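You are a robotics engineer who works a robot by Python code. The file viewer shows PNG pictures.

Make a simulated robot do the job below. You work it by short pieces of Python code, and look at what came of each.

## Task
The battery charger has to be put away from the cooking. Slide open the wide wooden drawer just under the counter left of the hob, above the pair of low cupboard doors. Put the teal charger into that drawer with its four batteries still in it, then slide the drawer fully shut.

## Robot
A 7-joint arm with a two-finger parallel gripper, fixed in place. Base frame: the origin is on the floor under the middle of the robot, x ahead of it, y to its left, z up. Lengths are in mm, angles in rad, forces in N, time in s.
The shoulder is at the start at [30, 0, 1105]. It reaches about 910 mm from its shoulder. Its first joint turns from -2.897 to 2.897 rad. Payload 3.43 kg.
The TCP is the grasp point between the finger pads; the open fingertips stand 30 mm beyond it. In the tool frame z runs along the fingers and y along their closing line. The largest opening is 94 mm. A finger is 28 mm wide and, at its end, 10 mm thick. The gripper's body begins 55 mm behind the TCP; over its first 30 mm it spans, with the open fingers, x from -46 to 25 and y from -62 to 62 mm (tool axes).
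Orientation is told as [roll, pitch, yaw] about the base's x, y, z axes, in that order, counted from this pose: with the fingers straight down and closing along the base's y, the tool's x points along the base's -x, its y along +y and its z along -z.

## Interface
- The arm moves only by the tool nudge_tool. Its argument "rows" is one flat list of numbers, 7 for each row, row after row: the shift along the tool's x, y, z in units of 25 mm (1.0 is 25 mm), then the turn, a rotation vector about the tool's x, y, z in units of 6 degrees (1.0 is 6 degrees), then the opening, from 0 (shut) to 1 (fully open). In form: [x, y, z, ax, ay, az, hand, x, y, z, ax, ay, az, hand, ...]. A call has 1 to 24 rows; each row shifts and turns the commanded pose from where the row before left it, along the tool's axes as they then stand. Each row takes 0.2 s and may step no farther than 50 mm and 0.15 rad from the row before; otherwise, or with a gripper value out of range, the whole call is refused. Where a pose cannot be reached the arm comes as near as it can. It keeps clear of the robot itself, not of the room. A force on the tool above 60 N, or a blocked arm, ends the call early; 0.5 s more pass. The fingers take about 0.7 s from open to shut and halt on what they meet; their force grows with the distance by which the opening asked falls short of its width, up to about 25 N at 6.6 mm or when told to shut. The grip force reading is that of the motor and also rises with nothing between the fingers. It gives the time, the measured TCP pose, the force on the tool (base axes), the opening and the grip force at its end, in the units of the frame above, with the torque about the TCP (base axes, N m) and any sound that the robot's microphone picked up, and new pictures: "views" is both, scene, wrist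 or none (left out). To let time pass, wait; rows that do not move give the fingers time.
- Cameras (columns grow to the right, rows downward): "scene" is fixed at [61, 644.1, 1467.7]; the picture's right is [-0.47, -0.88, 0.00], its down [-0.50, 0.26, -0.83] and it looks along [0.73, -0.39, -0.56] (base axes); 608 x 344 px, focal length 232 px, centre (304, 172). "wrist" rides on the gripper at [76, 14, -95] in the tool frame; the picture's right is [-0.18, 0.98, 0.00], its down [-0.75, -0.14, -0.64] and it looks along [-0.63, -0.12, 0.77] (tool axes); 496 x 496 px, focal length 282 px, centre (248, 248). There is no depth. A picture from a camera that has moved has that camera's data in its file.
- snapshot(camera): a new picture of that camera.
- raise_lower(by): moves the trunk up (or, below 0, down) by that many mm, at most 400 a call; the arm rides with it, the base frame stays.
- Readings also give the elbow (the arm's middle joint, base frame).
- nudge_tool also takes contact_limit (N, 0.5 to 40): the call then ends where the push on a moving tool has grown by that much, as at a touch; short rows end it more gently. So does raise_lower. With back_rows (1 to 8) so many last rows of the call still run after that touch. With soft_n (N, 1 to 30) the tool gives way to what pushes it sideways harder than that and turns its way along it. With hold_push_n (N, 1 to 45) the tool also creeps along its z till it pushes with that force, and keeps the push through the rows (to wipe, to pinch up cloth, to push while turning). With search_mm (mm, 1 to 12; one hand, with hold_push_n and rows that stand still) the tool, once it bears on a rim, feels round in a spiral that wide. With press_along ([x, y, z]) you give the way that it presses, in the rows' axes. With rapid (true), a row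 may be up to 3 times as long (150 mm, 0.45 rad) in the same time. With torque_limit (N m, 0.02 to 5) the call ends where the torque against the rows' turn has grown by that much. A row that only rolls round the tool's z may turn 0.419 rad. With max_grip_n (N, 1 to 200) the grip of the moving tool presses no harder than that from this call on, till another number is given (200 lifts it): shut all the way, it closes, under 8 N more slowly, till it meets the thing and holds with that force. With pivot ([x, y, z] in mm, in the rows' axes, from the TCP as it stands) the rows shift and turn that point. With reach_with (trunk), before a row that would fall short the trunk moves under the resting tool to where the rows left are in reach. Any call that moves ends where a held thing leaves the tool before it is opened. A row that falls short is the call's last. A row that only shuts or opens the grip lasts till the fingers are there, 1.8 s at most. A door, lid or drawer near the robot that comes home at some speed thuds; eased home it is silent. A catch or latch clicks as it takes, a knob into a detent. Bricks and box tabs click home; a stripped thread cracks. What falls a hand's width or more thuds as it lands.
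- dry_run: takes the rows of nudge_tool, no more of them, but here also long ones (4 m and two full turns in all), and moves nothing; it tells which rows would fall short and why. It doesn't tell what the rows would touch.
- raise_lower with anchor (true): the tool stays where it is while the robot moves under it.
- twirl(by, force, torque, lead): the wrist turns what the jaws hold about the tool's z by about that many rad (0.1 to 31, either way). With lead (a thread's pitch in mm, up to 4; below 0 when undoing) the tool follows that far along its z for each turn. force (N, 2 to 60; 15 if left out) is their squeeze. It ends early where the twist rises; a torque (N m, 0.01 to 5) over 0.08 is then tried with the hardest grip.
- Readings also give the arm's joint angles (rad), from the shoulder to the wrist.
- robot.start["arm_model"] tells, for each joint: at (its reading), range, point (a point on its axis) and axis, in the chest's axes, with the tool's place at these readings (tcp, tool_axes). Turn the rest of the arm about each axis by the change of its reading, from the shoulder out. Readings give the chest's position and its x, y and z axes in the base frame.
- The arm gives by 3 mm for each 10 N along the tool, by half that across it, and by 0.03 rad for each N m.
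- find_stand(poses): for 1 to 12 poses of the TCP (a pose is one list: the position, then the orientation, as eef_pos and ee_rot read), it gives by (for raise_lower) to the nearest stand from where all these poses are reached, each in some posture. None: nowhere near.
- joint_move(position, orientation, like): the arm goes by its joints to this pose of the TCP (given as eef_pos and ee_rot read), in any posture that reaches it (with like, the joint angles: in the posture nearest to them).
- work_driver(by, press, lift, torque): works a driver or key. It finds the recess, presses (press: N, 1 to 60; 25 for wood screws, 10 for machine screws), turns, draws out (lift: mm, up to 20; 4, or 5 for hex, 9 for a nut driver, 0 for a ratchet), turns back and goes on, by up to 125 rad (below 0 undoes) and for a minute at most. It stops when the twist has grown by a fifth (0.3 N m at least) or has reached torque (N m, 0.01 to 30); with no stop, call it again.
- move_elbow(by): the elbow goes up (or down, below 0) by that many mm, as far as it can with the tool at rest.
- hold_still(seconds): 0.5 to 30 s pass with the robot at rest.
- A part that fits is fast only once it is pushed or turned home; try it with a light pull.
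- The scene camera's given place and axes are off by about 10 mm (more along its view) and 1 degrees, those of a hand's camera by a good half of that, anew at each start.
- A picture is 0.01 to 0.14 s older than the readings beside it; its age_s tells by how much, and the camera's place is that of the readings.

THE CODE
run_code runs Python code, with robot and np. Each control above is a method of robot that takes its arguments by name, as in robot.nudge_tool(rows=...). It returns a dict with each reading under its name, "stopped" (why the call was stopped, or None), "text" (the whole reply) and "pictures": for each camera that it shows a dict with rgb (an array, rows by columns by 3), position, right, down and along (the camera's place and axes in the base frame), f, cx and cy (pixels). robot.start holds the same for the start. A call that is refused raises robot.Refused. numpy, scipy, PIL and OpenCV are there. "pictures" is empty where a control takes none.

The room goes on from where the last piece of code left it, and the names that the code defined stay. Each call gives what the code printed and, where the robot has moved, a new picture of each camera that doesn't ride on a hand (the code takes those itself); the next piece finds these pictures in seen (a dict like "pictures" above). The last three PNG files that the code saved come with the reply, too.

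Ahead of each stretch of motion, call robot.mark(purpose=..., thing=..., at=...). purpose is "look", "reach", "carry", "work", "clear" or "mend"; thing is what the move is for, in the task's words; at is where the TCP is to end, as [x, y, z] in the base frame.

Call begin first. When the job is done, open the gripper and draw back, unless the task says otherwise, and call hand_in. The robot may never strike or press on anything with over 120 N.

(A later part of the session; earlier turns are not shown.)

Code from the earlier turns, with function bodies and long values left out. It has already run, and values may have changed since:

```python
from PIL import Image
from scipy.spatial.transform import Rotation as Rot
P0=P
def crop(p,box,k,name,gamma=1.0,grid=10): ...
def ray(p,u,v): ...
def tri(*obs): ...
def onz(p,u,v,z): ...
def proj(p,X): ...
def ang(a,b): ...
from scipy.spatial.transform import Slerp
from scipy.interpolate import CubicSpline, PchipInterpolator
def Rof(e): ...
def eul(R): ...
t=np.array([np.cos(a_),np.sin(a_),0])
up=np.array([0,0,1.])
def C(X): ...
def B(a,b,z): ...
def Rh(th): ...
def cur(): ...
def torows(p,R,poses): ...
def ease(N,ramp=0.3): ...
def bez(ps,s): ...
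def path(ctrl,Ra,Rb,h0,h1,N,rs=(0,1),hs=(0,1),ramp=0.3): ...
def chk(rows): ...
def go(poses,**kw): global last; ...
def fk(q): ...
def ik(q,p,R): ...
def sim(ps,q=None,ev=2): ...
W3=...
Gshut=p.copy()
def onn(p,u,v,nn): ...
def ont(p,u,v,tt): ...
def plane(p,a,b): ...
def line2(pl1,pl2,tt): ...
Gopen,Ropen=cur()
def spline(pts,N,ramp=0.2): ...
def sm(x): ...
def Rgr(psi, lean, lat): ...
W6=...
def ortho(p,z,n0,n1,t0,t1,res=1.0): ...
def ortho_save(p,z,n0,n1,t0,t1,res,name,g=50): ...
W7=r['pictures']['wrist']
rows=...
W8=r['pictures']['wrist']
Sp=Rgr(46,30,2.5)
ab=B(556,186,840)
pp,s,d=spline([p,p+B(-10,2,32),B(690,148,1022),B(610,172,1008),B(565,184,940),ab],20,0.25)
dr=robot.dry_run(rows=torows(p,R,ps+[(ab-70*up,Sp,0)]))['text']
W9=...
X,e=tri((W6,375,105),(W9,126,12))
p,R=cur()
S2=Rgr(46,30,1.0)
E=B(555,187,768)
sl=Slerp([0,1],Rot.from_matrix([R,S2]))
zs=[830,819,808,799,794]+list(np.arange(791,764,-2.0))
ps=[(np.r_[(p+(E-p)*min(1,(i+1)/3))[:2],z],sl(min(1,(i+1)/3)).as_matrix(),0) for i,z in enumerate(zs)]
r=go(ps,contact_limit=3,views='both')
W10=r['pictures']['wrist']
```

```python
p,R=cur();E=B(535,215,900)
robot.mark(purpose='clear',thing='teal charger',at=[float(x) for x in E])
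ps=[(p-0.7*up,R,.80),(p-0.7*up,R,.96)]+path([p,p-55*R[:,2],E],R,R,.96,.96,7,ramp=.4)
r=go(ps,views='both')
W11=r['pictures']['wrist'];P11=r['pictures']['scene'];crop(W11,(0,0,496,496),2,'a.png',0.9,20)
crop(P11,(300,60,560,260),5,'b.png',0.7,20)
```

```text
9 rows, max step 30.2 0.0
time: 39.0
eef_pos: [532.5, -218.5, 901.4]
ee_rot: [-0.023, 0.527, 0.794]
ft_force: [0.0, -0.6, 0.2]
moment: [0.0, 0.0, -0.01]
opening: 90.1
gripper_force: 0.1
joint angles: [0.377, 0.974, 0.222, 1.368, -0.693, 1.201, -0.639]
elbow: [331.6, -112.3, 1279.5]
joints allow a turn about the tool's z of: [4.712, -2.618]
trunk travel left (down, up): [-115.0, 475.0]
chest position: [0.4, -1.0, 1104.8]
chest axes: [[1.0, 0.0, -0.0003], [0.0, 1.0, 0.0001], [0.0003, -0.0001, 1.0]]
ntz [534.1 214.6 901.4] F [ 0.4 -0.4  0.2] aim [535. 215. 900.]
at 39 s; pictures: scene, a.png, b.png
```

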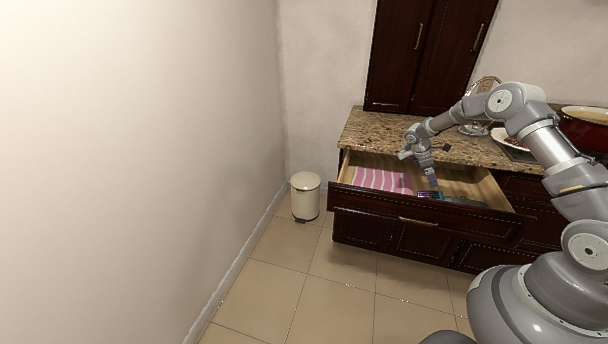

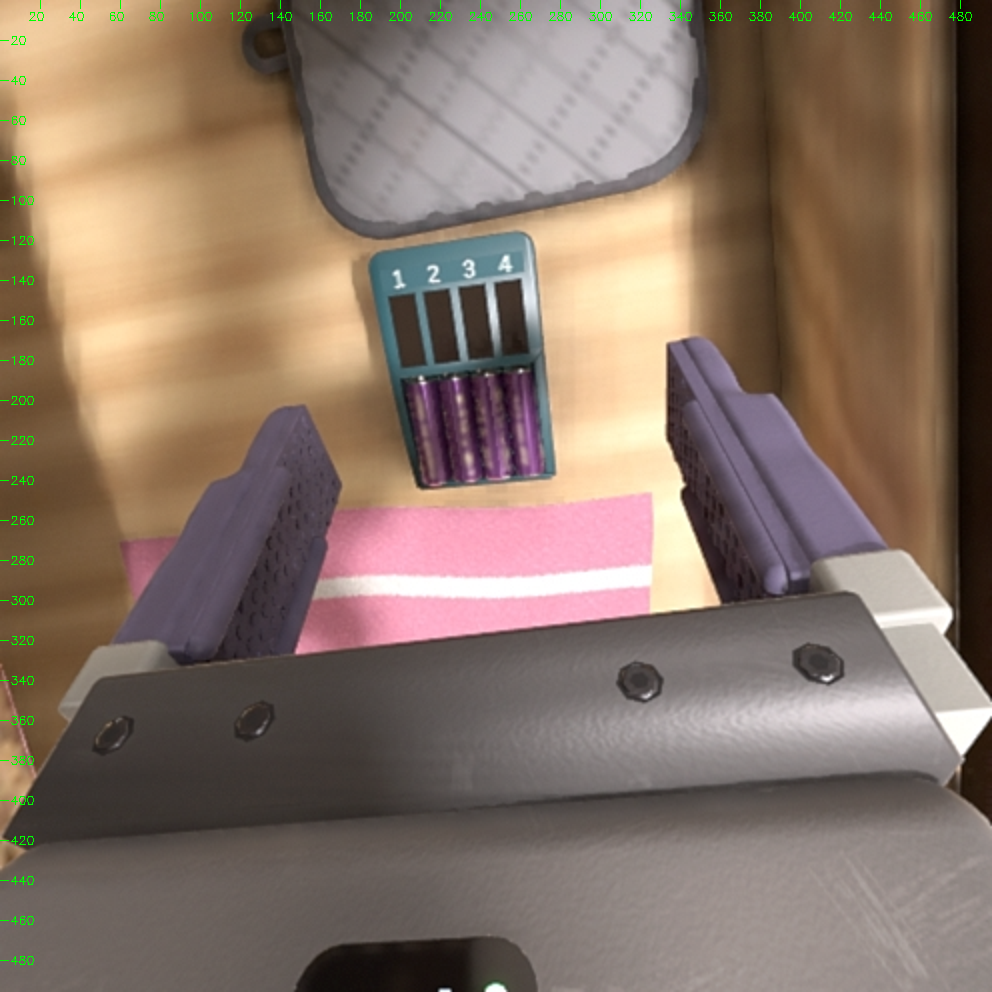

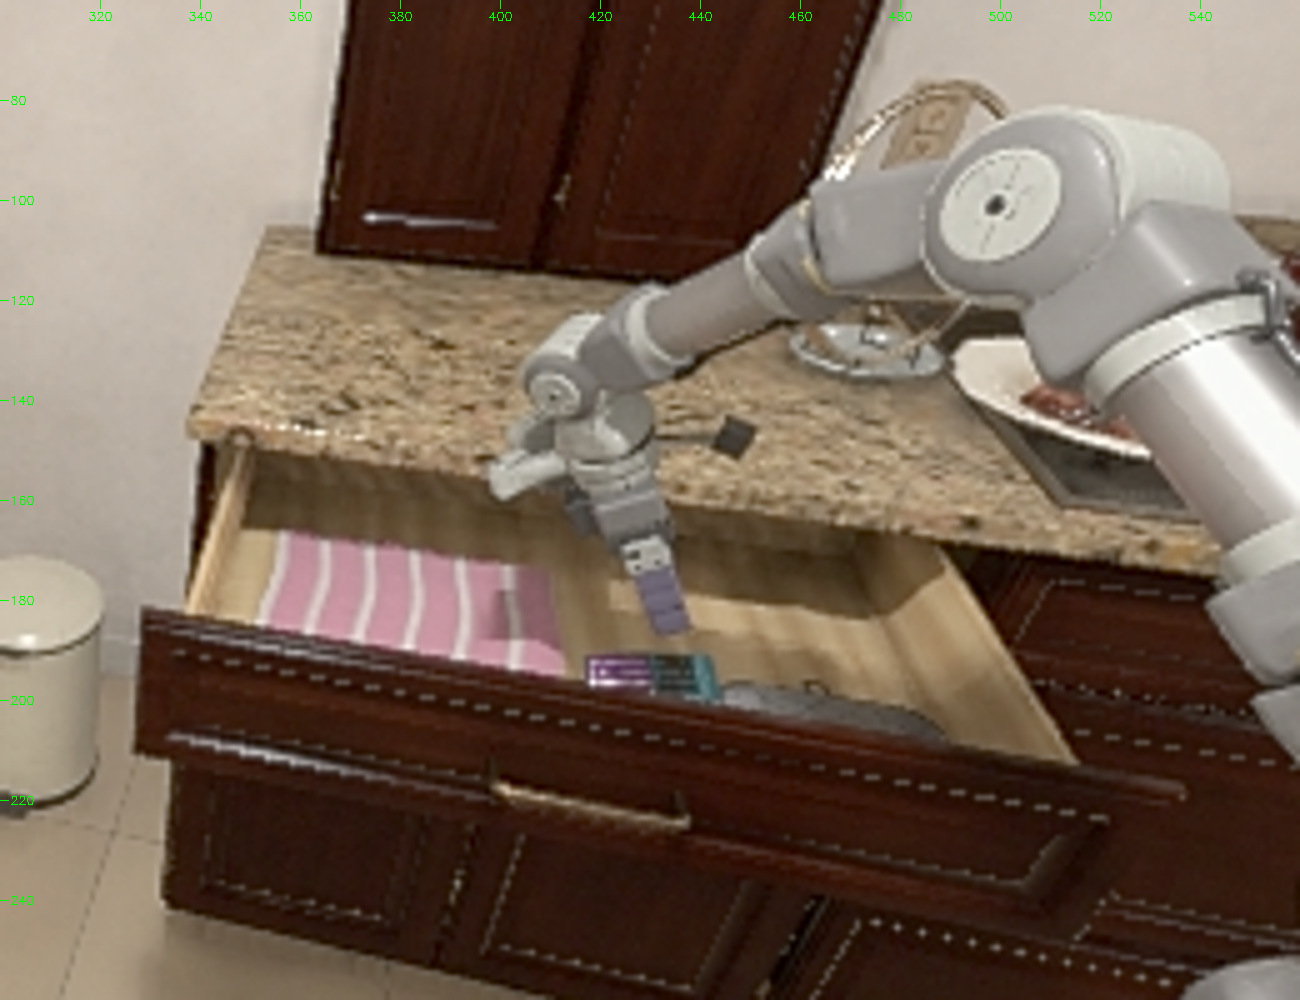

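```python
p,R=cur();zt=Ropen[:,2]
Ge=Gopen+0.7*t
pp,s,d=spline([p,B(470,235,945),B(385,255,955),B(320,262,915),B(298,261,855),Ge-38*zt+3*up,Ge-20*zt,Ge],22,0.25)
sl=Slerp([0,1],Rot.from_matrix([R,Ropen]))
fr=PchipInterpolator([0,d[1],d[3],d[5],d[-1]],[0,0.12,0.6,1,1])
ps=[(q,sl(np.clip(fr(x),0,1)).as_matrix(),0.96-0.58*sm(x/180)) for q,x in zip(pp,s)]
chk(torows(p,R,ps));print(robot.dry_run(rows=torows(p,R,ps))['text']);sim(ps,ev=2)
def dbox(X): c=C(X);return np.hypot(max(382-c[0],0,c[0]-425),max(c[2]-880,0))
hb=C(Gopen+9*zt)
for q,S_,h in ps:
    w=h*47
    f=[q+S_@[x,y,z] for x in(-14,14) for y in(-w-10,-w,w,w+10) for z in (30,15,0)]
    b=[q+S_@[x,y,z] for x in(-46,25) for y in(-62,62) for z in(-55,-85)]+[q+S_@[-125,y,-130] for y in(-60,60)]
    print(C(q),round(min(map(dbox,f))),round(min(map(dbox,b))),round(min(np.hypot(*(C(x)-hb)[[0,2]]) for x in f)))
```

```text
22 rows, max step 24.7 0.133
every row is in reach
1 [527.6 216.8 906.7] [ 0.37  0.94  0.22  1.41 -0.69  1.19 -0.62] elb [ 310.  152. 1288.] wr [ 522.  319. 1084.]
3 [508.  223.3 922. ] [ 0.35  0.87  0.23  1.51 -0.7   1.14 -0.56] elb [ 294.  151. 1312.] wr [ 495.  323. 1101.]
5 [472.8 234.2 943.7] [ 0.31  0.74  0.23  1.68 -0.72  1.06 -0.45] elb [ 263.  150. 1347.] wr [ 445.  327. 1124.]
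7 [428.7 246.  956.8] [ 0.23  0.62  0.22  1.88 -0.79  0.93 -0.27] elb [ 224.  151. 1380.] wr [ 380.  329. 1138.]
9 [382.1 255.5 954.3] [ 0.1   0.53  0.18  2.09 -0.95  0.79  0.04] elb [ 186.  159. 1401.] wr [ 306.  325. 1132.]
11 [339.1 260.8 933.7] [-0.09  0.51  0.1   2.28 -1.27  0.69  0.53] elb [ 157.  183. 1404.] wr [ 234.  314. 1101.]
13 [309.4 262.2 897.9] [-0.25  0.62  0.05  2.41 -1.71  0.76  1.17] elb [ 148.  228. 1378.] wr [ 175.  297. 1048.]
15 [297.7 260.8 851.3] [-0.33  0.89  0.06  2.46 -2.04  1.08  1.72] elb [ 157.  295. 1306.] wr [131. 272. 970.]
17 [309.2 258.9 811.2] [-0.34  1.08  0.02  2.4  -2.13  1.22  1.88] elb [ 170.  325. 1245.] wr [132. 262. 915.]
19 [331.  258.7 797. ] [-0.31  1.11 -0.01  2.34 -2.19  1.2   1.88] elb [ 184.  324. 1232.] wr [154. 261. 901.]
21 [338.3 258.6 792.8] [-0.3   1.12 -0.02  2.33 -2.2   1.19  1.87] elb [ 188.  323. 1228.] wr [161. 261. 896.]
[532.5 215.1 902.7] 53 64 154
[527.6 216.8 906.7] 48 63 153
[519.5 219.5 913.2] 42 64 150
[508.  223.3 922. ] 33 66 148
[492.6 228.2 932.6] 26 73 147
[472.8 234.2 943.7] 26 83 146
[451.4 240.2 952. ] 32 89 144
[428.7 246.  956.8] 36 95 141
[405.4 251.2 957.8] 37 103 135
[382.1 255.5 954.3] 36 112 127
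[359.5 258.7 946.1] 37 122 116
[339.1 260.8 933.7] 36 120 104
[322.  261.9 917.4] 33 114 91
[309.4 262.2 897.9] 33 109 76
[301.4 261.8 875.7] 39 107 61
[297.7 260.8 851.3] 43 105 45
[299.5 259.5 826.8] 42 101 31
[309.2 258.9 811.2] 33 89 21
[321.7 258.8 802.5] 20 76 18
[331.  258.7 797. ] 11 66 18
[336.5 258.6 793.9] 5 61 18
[338.3 258.6 792.8] 4 59 19
at 39 s; pictures: scene
```

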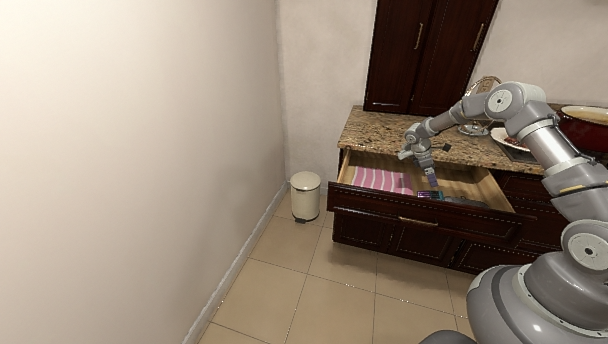

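```python
robot.mark(purpose='reach',thing='drawer handle',at=[float(x) for x in Ge])
r=go(ps,views='wrist')
W12=r['pictures']['wrist'];crop(W12,(0,0,496,496),2,'a.png',0.7,20)
if r['stopped'] is None and np.linalg.norm(r['ft_force'])<4 and np.linalg.norm(cur()[0]-Ge)<5:
    last=r=robot.nudge_tool(rows=[0,0,0,0,0,0,0],views='wrist');print(r['text'],C(r['eef_pos']))
    W13=r['pictures']['wrist'];crop(W13,(0,0,496,496),2,'b.png',0.7,20)
```

```text
22 rows, max step 24.7 0.133
time: 43.8
eef_pos: [424.5, -50.9, 795.1]
ee_rot: [-1.041, -0.001, 0.782]
ft_force: [-0.8, 0.7, 1.0]
moment: [0.01, -0.01, 0.01]
opening: 35.9
gripper_force: 0.1
joint angles: [-0.305, 1.122, -0.031, 2.323, -2.203, 1.18, 1.874]
elbow: [358.7, 100.8, 1227.9]
joints allow a turn about the tool's z of: [1.745, -6.109]
trunk travel left (down, up): [-115.0, 475.0]
chest position: [0.5, 0.3, 1103.7]
chest axes: [[1.0, 0.0, -0.0002], [0.0, 1.0, 0.0], [0.0002, 0.0, 1.0]]
ntz [339.8 259.5 795.1] F [-1.1 -0.1  1. ] aim [338.3 258.6 792.8]
time: 44.5
eef_pos: [424.5, -50.8, 791.2]
ee_rot: [-1.038, 0.005, 0.786]
ft_force: [-2.5, 0.2, -0.2]
mean force: [-1.56, 1.06, -0.46]
moment: [-0.03, 0.1, 0.15]
opening: 10.8
gripper_force: 25.6
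joint angles: [-0.305, 1.124, -0.031, 2.325, -2.208, 1.182, 1.874]
elbow: [361.8, 102.0, 1228.1]
joints allow a turn about the tool's z of: [1.745, -6.109]
trunk travel left (down, up): [-115.0, 475.0]
chest position: [0.5, 0.3, 1103.6]
chest axes: [[1.0, 0.0, -0.0002], [0.0, 1.0, -0.0001], [0.0002, 0.0001, 1.0]] [339.7 259.5 791.2]
at 45 s; pictures: scene, a.png, b.png
```

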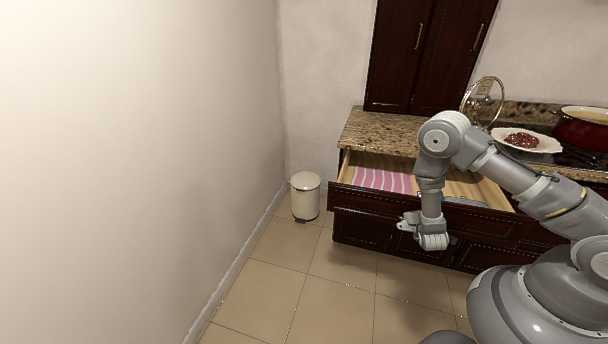

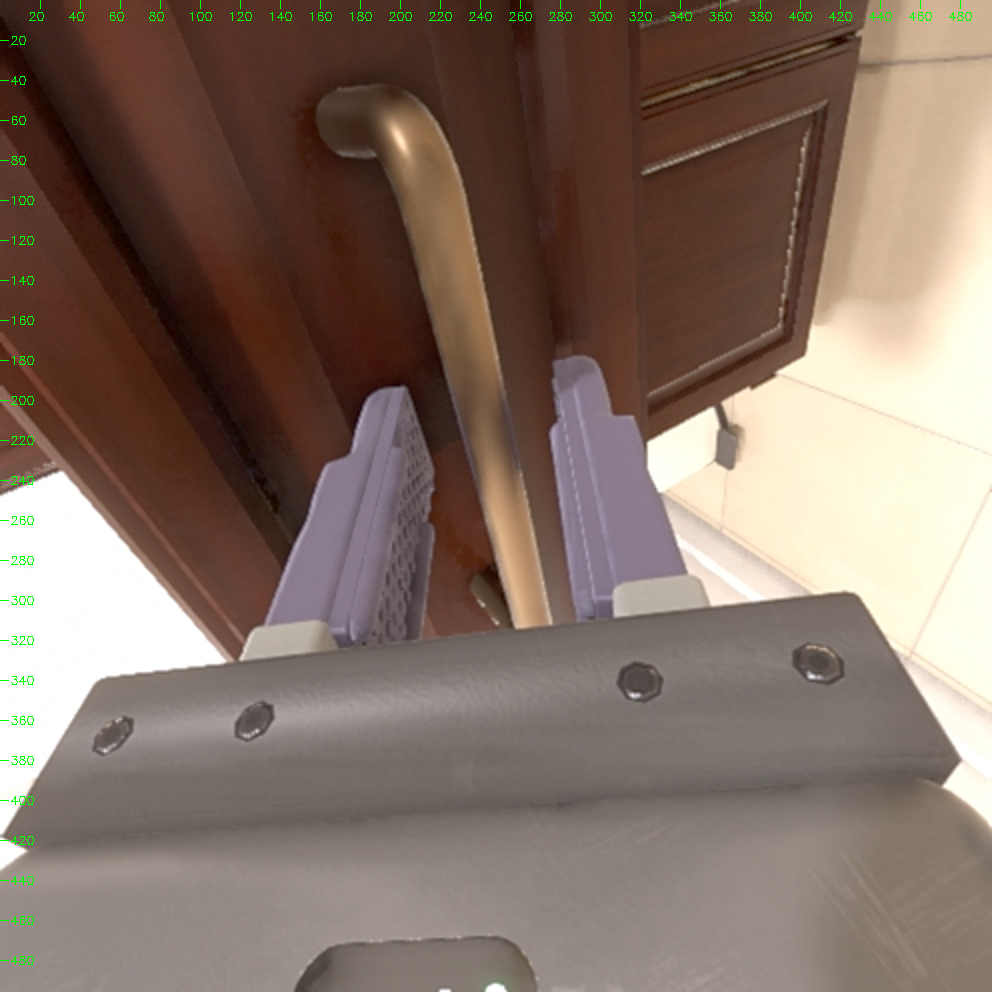

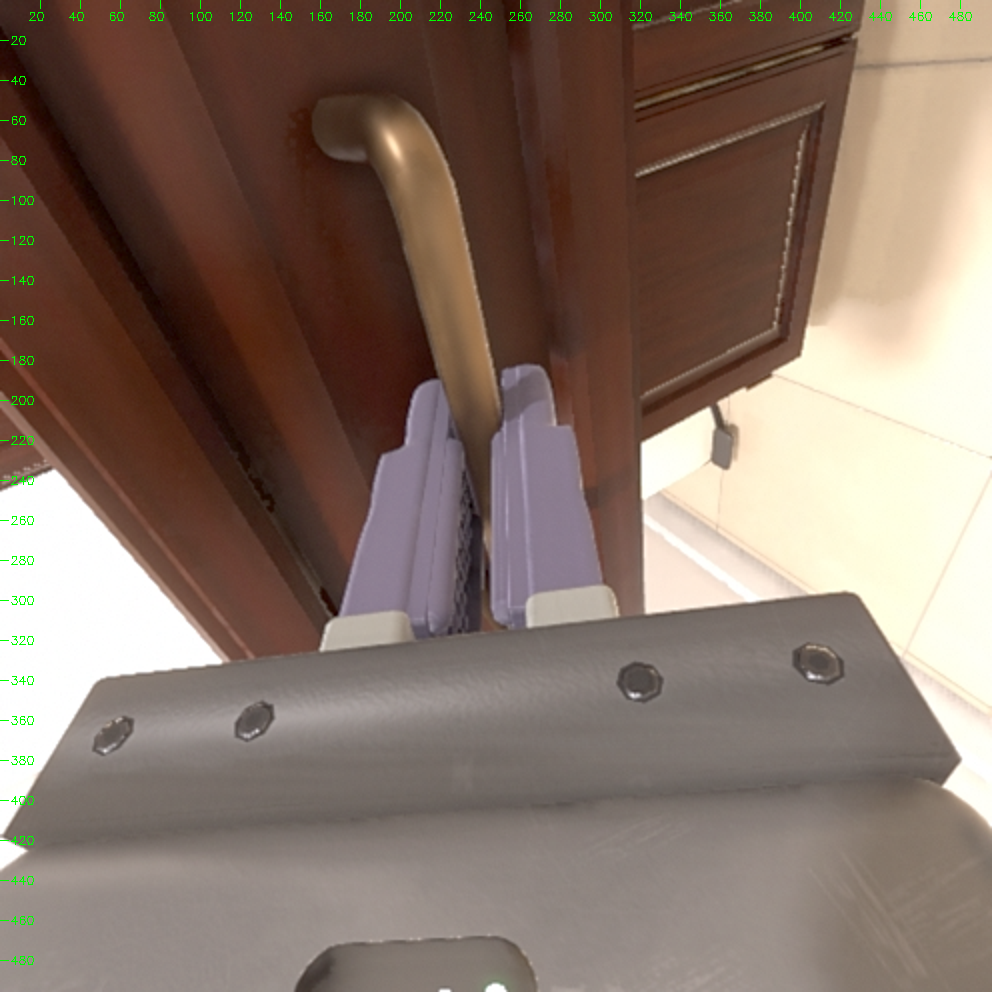

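```python
p,R=cur();D=Gshut-Gopen-0.8*t;D[2]=0;L=np.linalg.norm(D);dd=D/L
robot.mark(purpose='work',thing='wide wooden drawer',at=[float(x) for x in p+D])
r=go(path([p,p+dd*(L-12)],R,R,0,0,22,ramp=0.25),soft_n=8)
if r['stopped'] is None:
    p,R=cur()
    r=go([(p+dd*k,R,0) for k in np.arange(2,23,2.)],contact_limit=12,views='both')
    W14=r['pictures']['wrist'];P14=r['pictures']['scene']
    Image.fromarray(np.hstack([W3['rgb'],W14['rgb']])).resize((1488,744)).save('a.png')
print(C(Gshut))
```

```text
22 rows, max step 19.4 0.0
time: 49.4
eef_pos: [649.1, -277.7, 792.3]
ee_rot: [-1.039, 0.005, 0.785]
ft_force: [-4.5, 3.1, -0.3]
moment: [-0.06, 0.12, 0.03]
opening: 10.8
gripper_force: 24.6
joint angles: [0.115, 1.246, -0.257, 1.525, -2.478, 0.592, 1.529]
elbow: [384.6, -49.2, 1184.8]
joints allow a turn about the tool's z of: [2.793, -5.411]
trunk travel left (down, up): [-115.0, 475.0]
chest position: [0.4, 0.3, 1103.7]
chest axes: [[1.0, 0.0, -0.0001], [0.0, 1.0, -0.0001], [0.0001, 0.0001, 1.0]]
ntz [658.9 253.4 792.3] F [-5.4 -0.9 -0.3] aim [660.5 254.7 791.2]
11 rows, max step 2.0 0.0
time: 52.0
eef_pos: [657.8, -285.2, 791.8]
ee_rot: [-1.034, 0.005, 0.786]
ft_force: [-5.2, 3.2, 0.5]
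moment: [-0.03, 0.03, 0.09]
opening: 10.8
gripper_force: 24.9
joint angles: [0.129, 1.26, -0.26, 1.48, -2.47, 0.56, 1.508]
elbow: [382.3, -56.8, 1181.6]
joints allow a turn about the tool's z of: [2.793, -5.411]
trunk travel left (down, up): [-114.0, 476.0]
chest position: [0.4, 0.3, 1103.7]
chest axes: [[1.0, -0.0003, 0.0001], [0.0003, 1.0, -0.0003], [-0.0001, 0.0003, 1.0]]
heard: thud
stopped in row 10: the force on the tool changed by as much as was asked; the commanded pose now lies on the row's line, as far along as the tool got
ntz [670.4 254.1 791.8] F [-6.  -1.3  0.5] aim [680.9 253.1 792.3]
[671.  253.6 792.4]
at 52 s; pictures: scene, a.png
```

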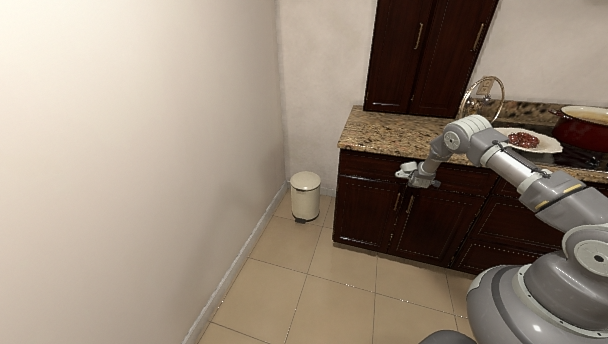

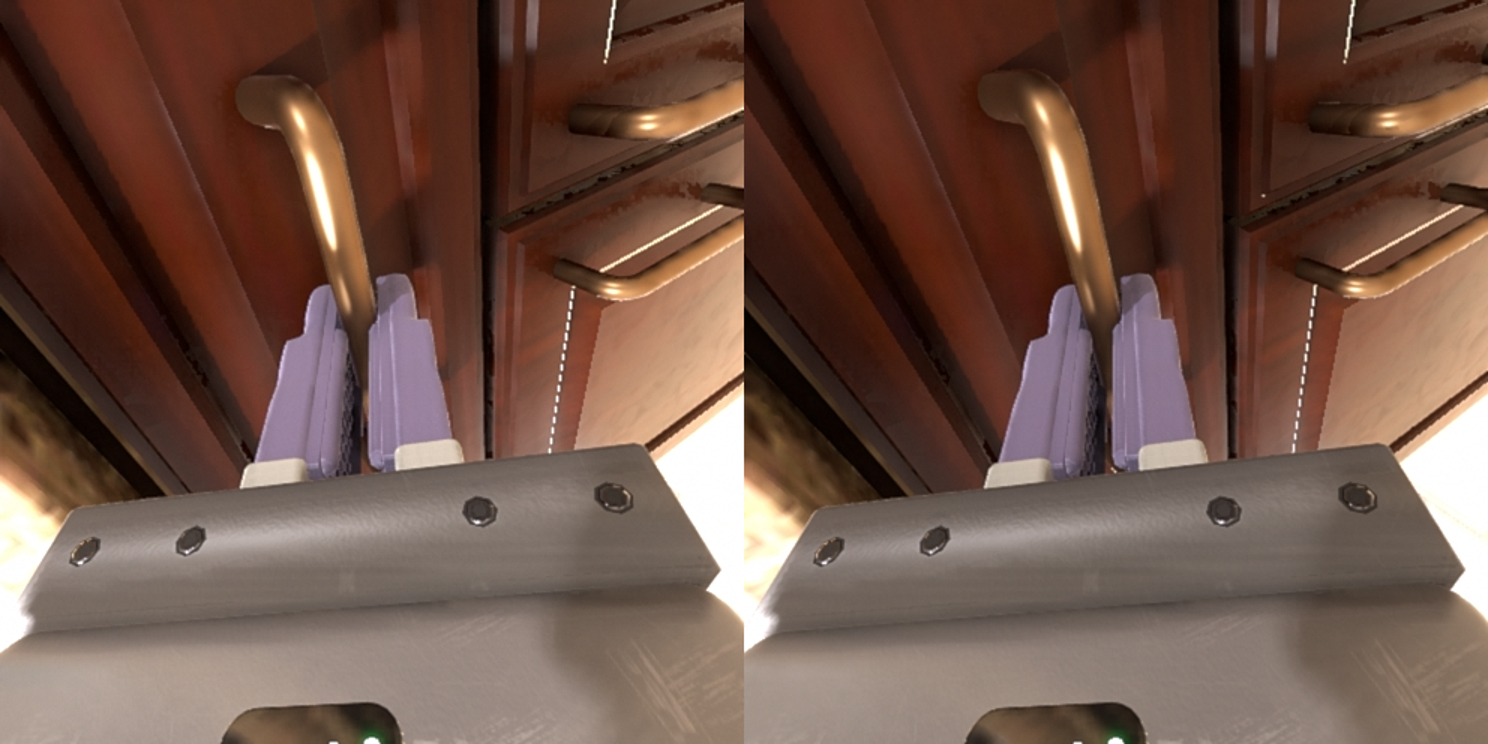

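```python
p,R=cur();E=p-150*R[:,2]
robot.mark(purpose='clear',thing='drawer handle',at=[float(x) for x in E])
r=go([(p,R,.38)]+path([p,E],R,R,.38,1,8,hs=(.3,1),ramp=.4),views='both')
W15=r['pictures']['wrist'];P15=r['pictures']['scene'];crop(W15,(0,0,496,496),2,'a.png',0.7,20)
print(proj(W15,B(722.6,185.6,787.1)),proj(W15,B(679.8,185.5,788.1)),proj(W15,B(677.1,318.8,791.5)))
Image.fromarray(np.vstack([P0['rgb'][60:220,320:608],P15['rgb'][60:220,320:608]])).resize((1152,1280),Image.BICUBIC).point(lambda v:255*(v/255)**.6).save('b.png')
```

```text
9 rows, max step 31.2 0.0
time: 55.3
eef_pos: [566.8, -195.5, 870.4]
ee_rot: [-1.039, 0.001, 0.783]
ft_force: [0.4, 0.4, -1.2]
moment: [-0.01, 0.0, 0.0]
opening: 91.6
gripper_force: 0.0
joint angles: [-0.019, 0.937, -0.22, 2.016, -2.454, 0.773, 1.581]
elbow: [344.9, -0.9, 1291.1]
joints allow a turn about the tool's z of: [2.793, -5.411]
trunk travel left (down, up): [-114.0, 476.0]
chest position: [0.6, 0.2, 1103.9]
chest axes: [[1.0, 0.0, -0.0002], [0.0, 1.0, 0.0], [0.0002, 0.0, 1.0]]
ntz [542.6 255.  870.4] F [ 0.   0.6 -1.2] aim [541.5 256.2 868.5]
[210.00781613  37.52333808] [232.30291295  33.16874218] [260.37848995 197.47425202]
at 55 s; pictures: scene, a.png, b.png
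```

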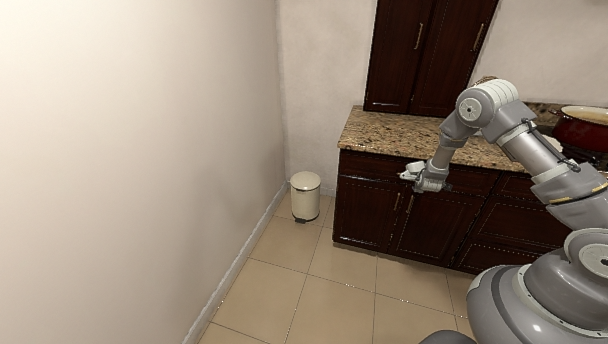

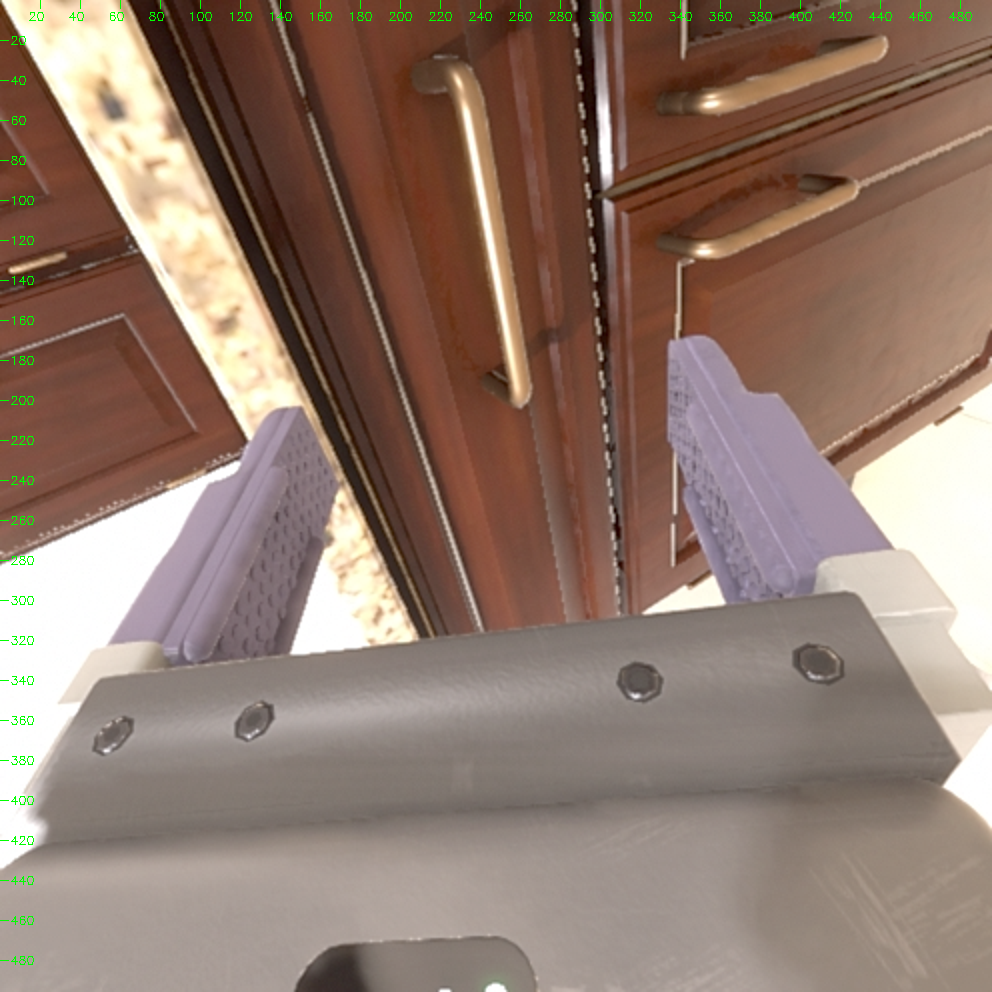

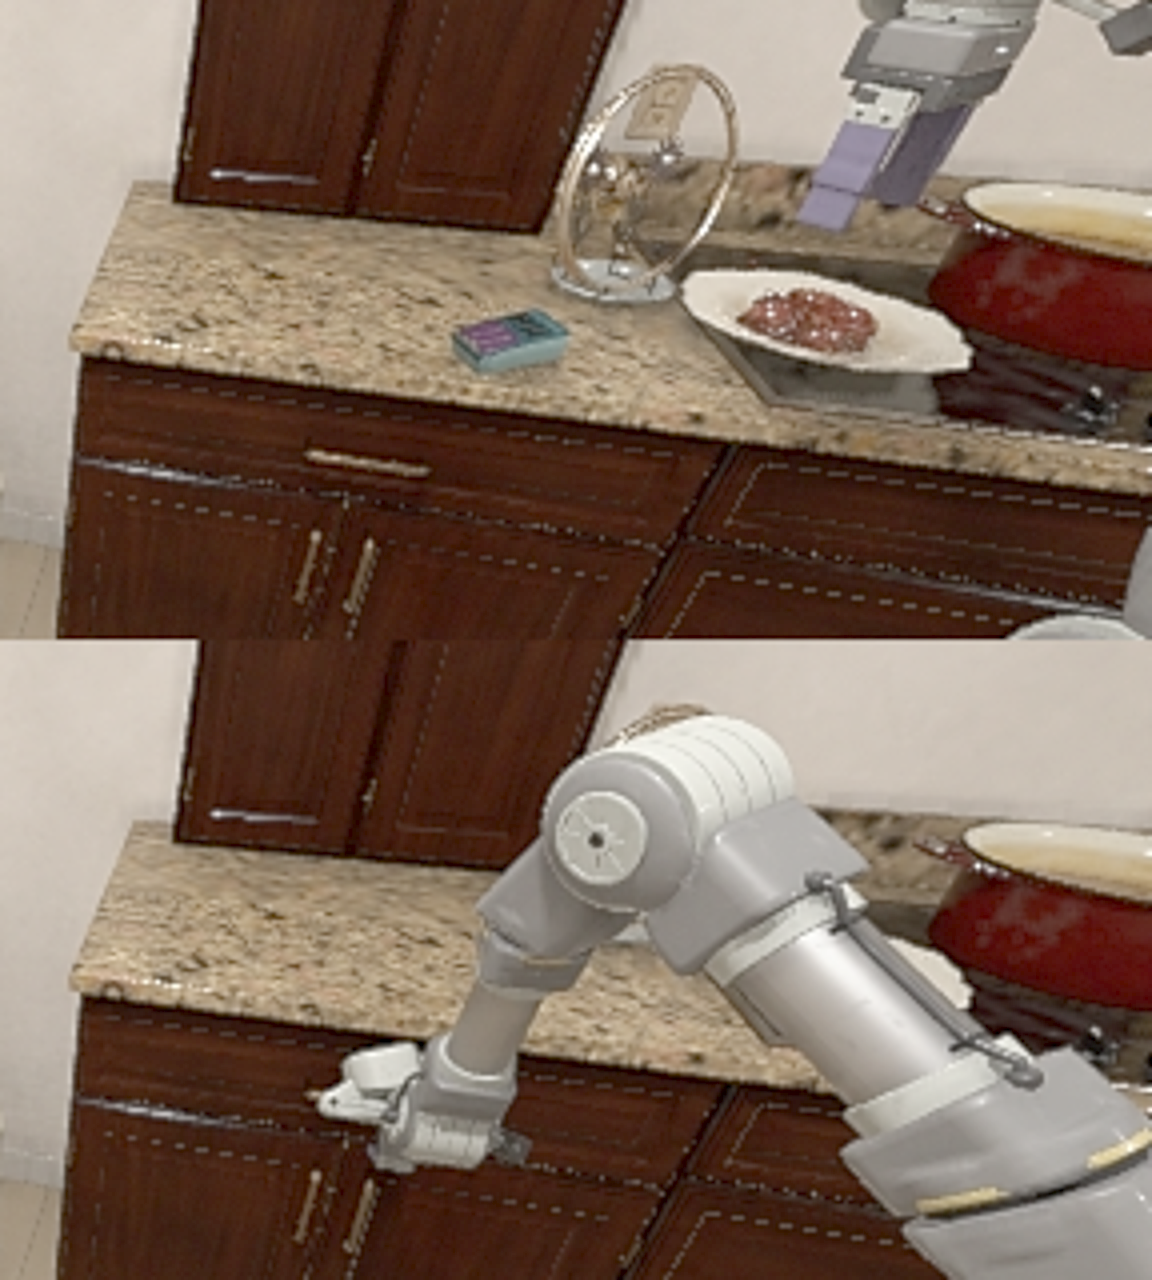

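Request:
hand_in()

```text
Handed in.
```

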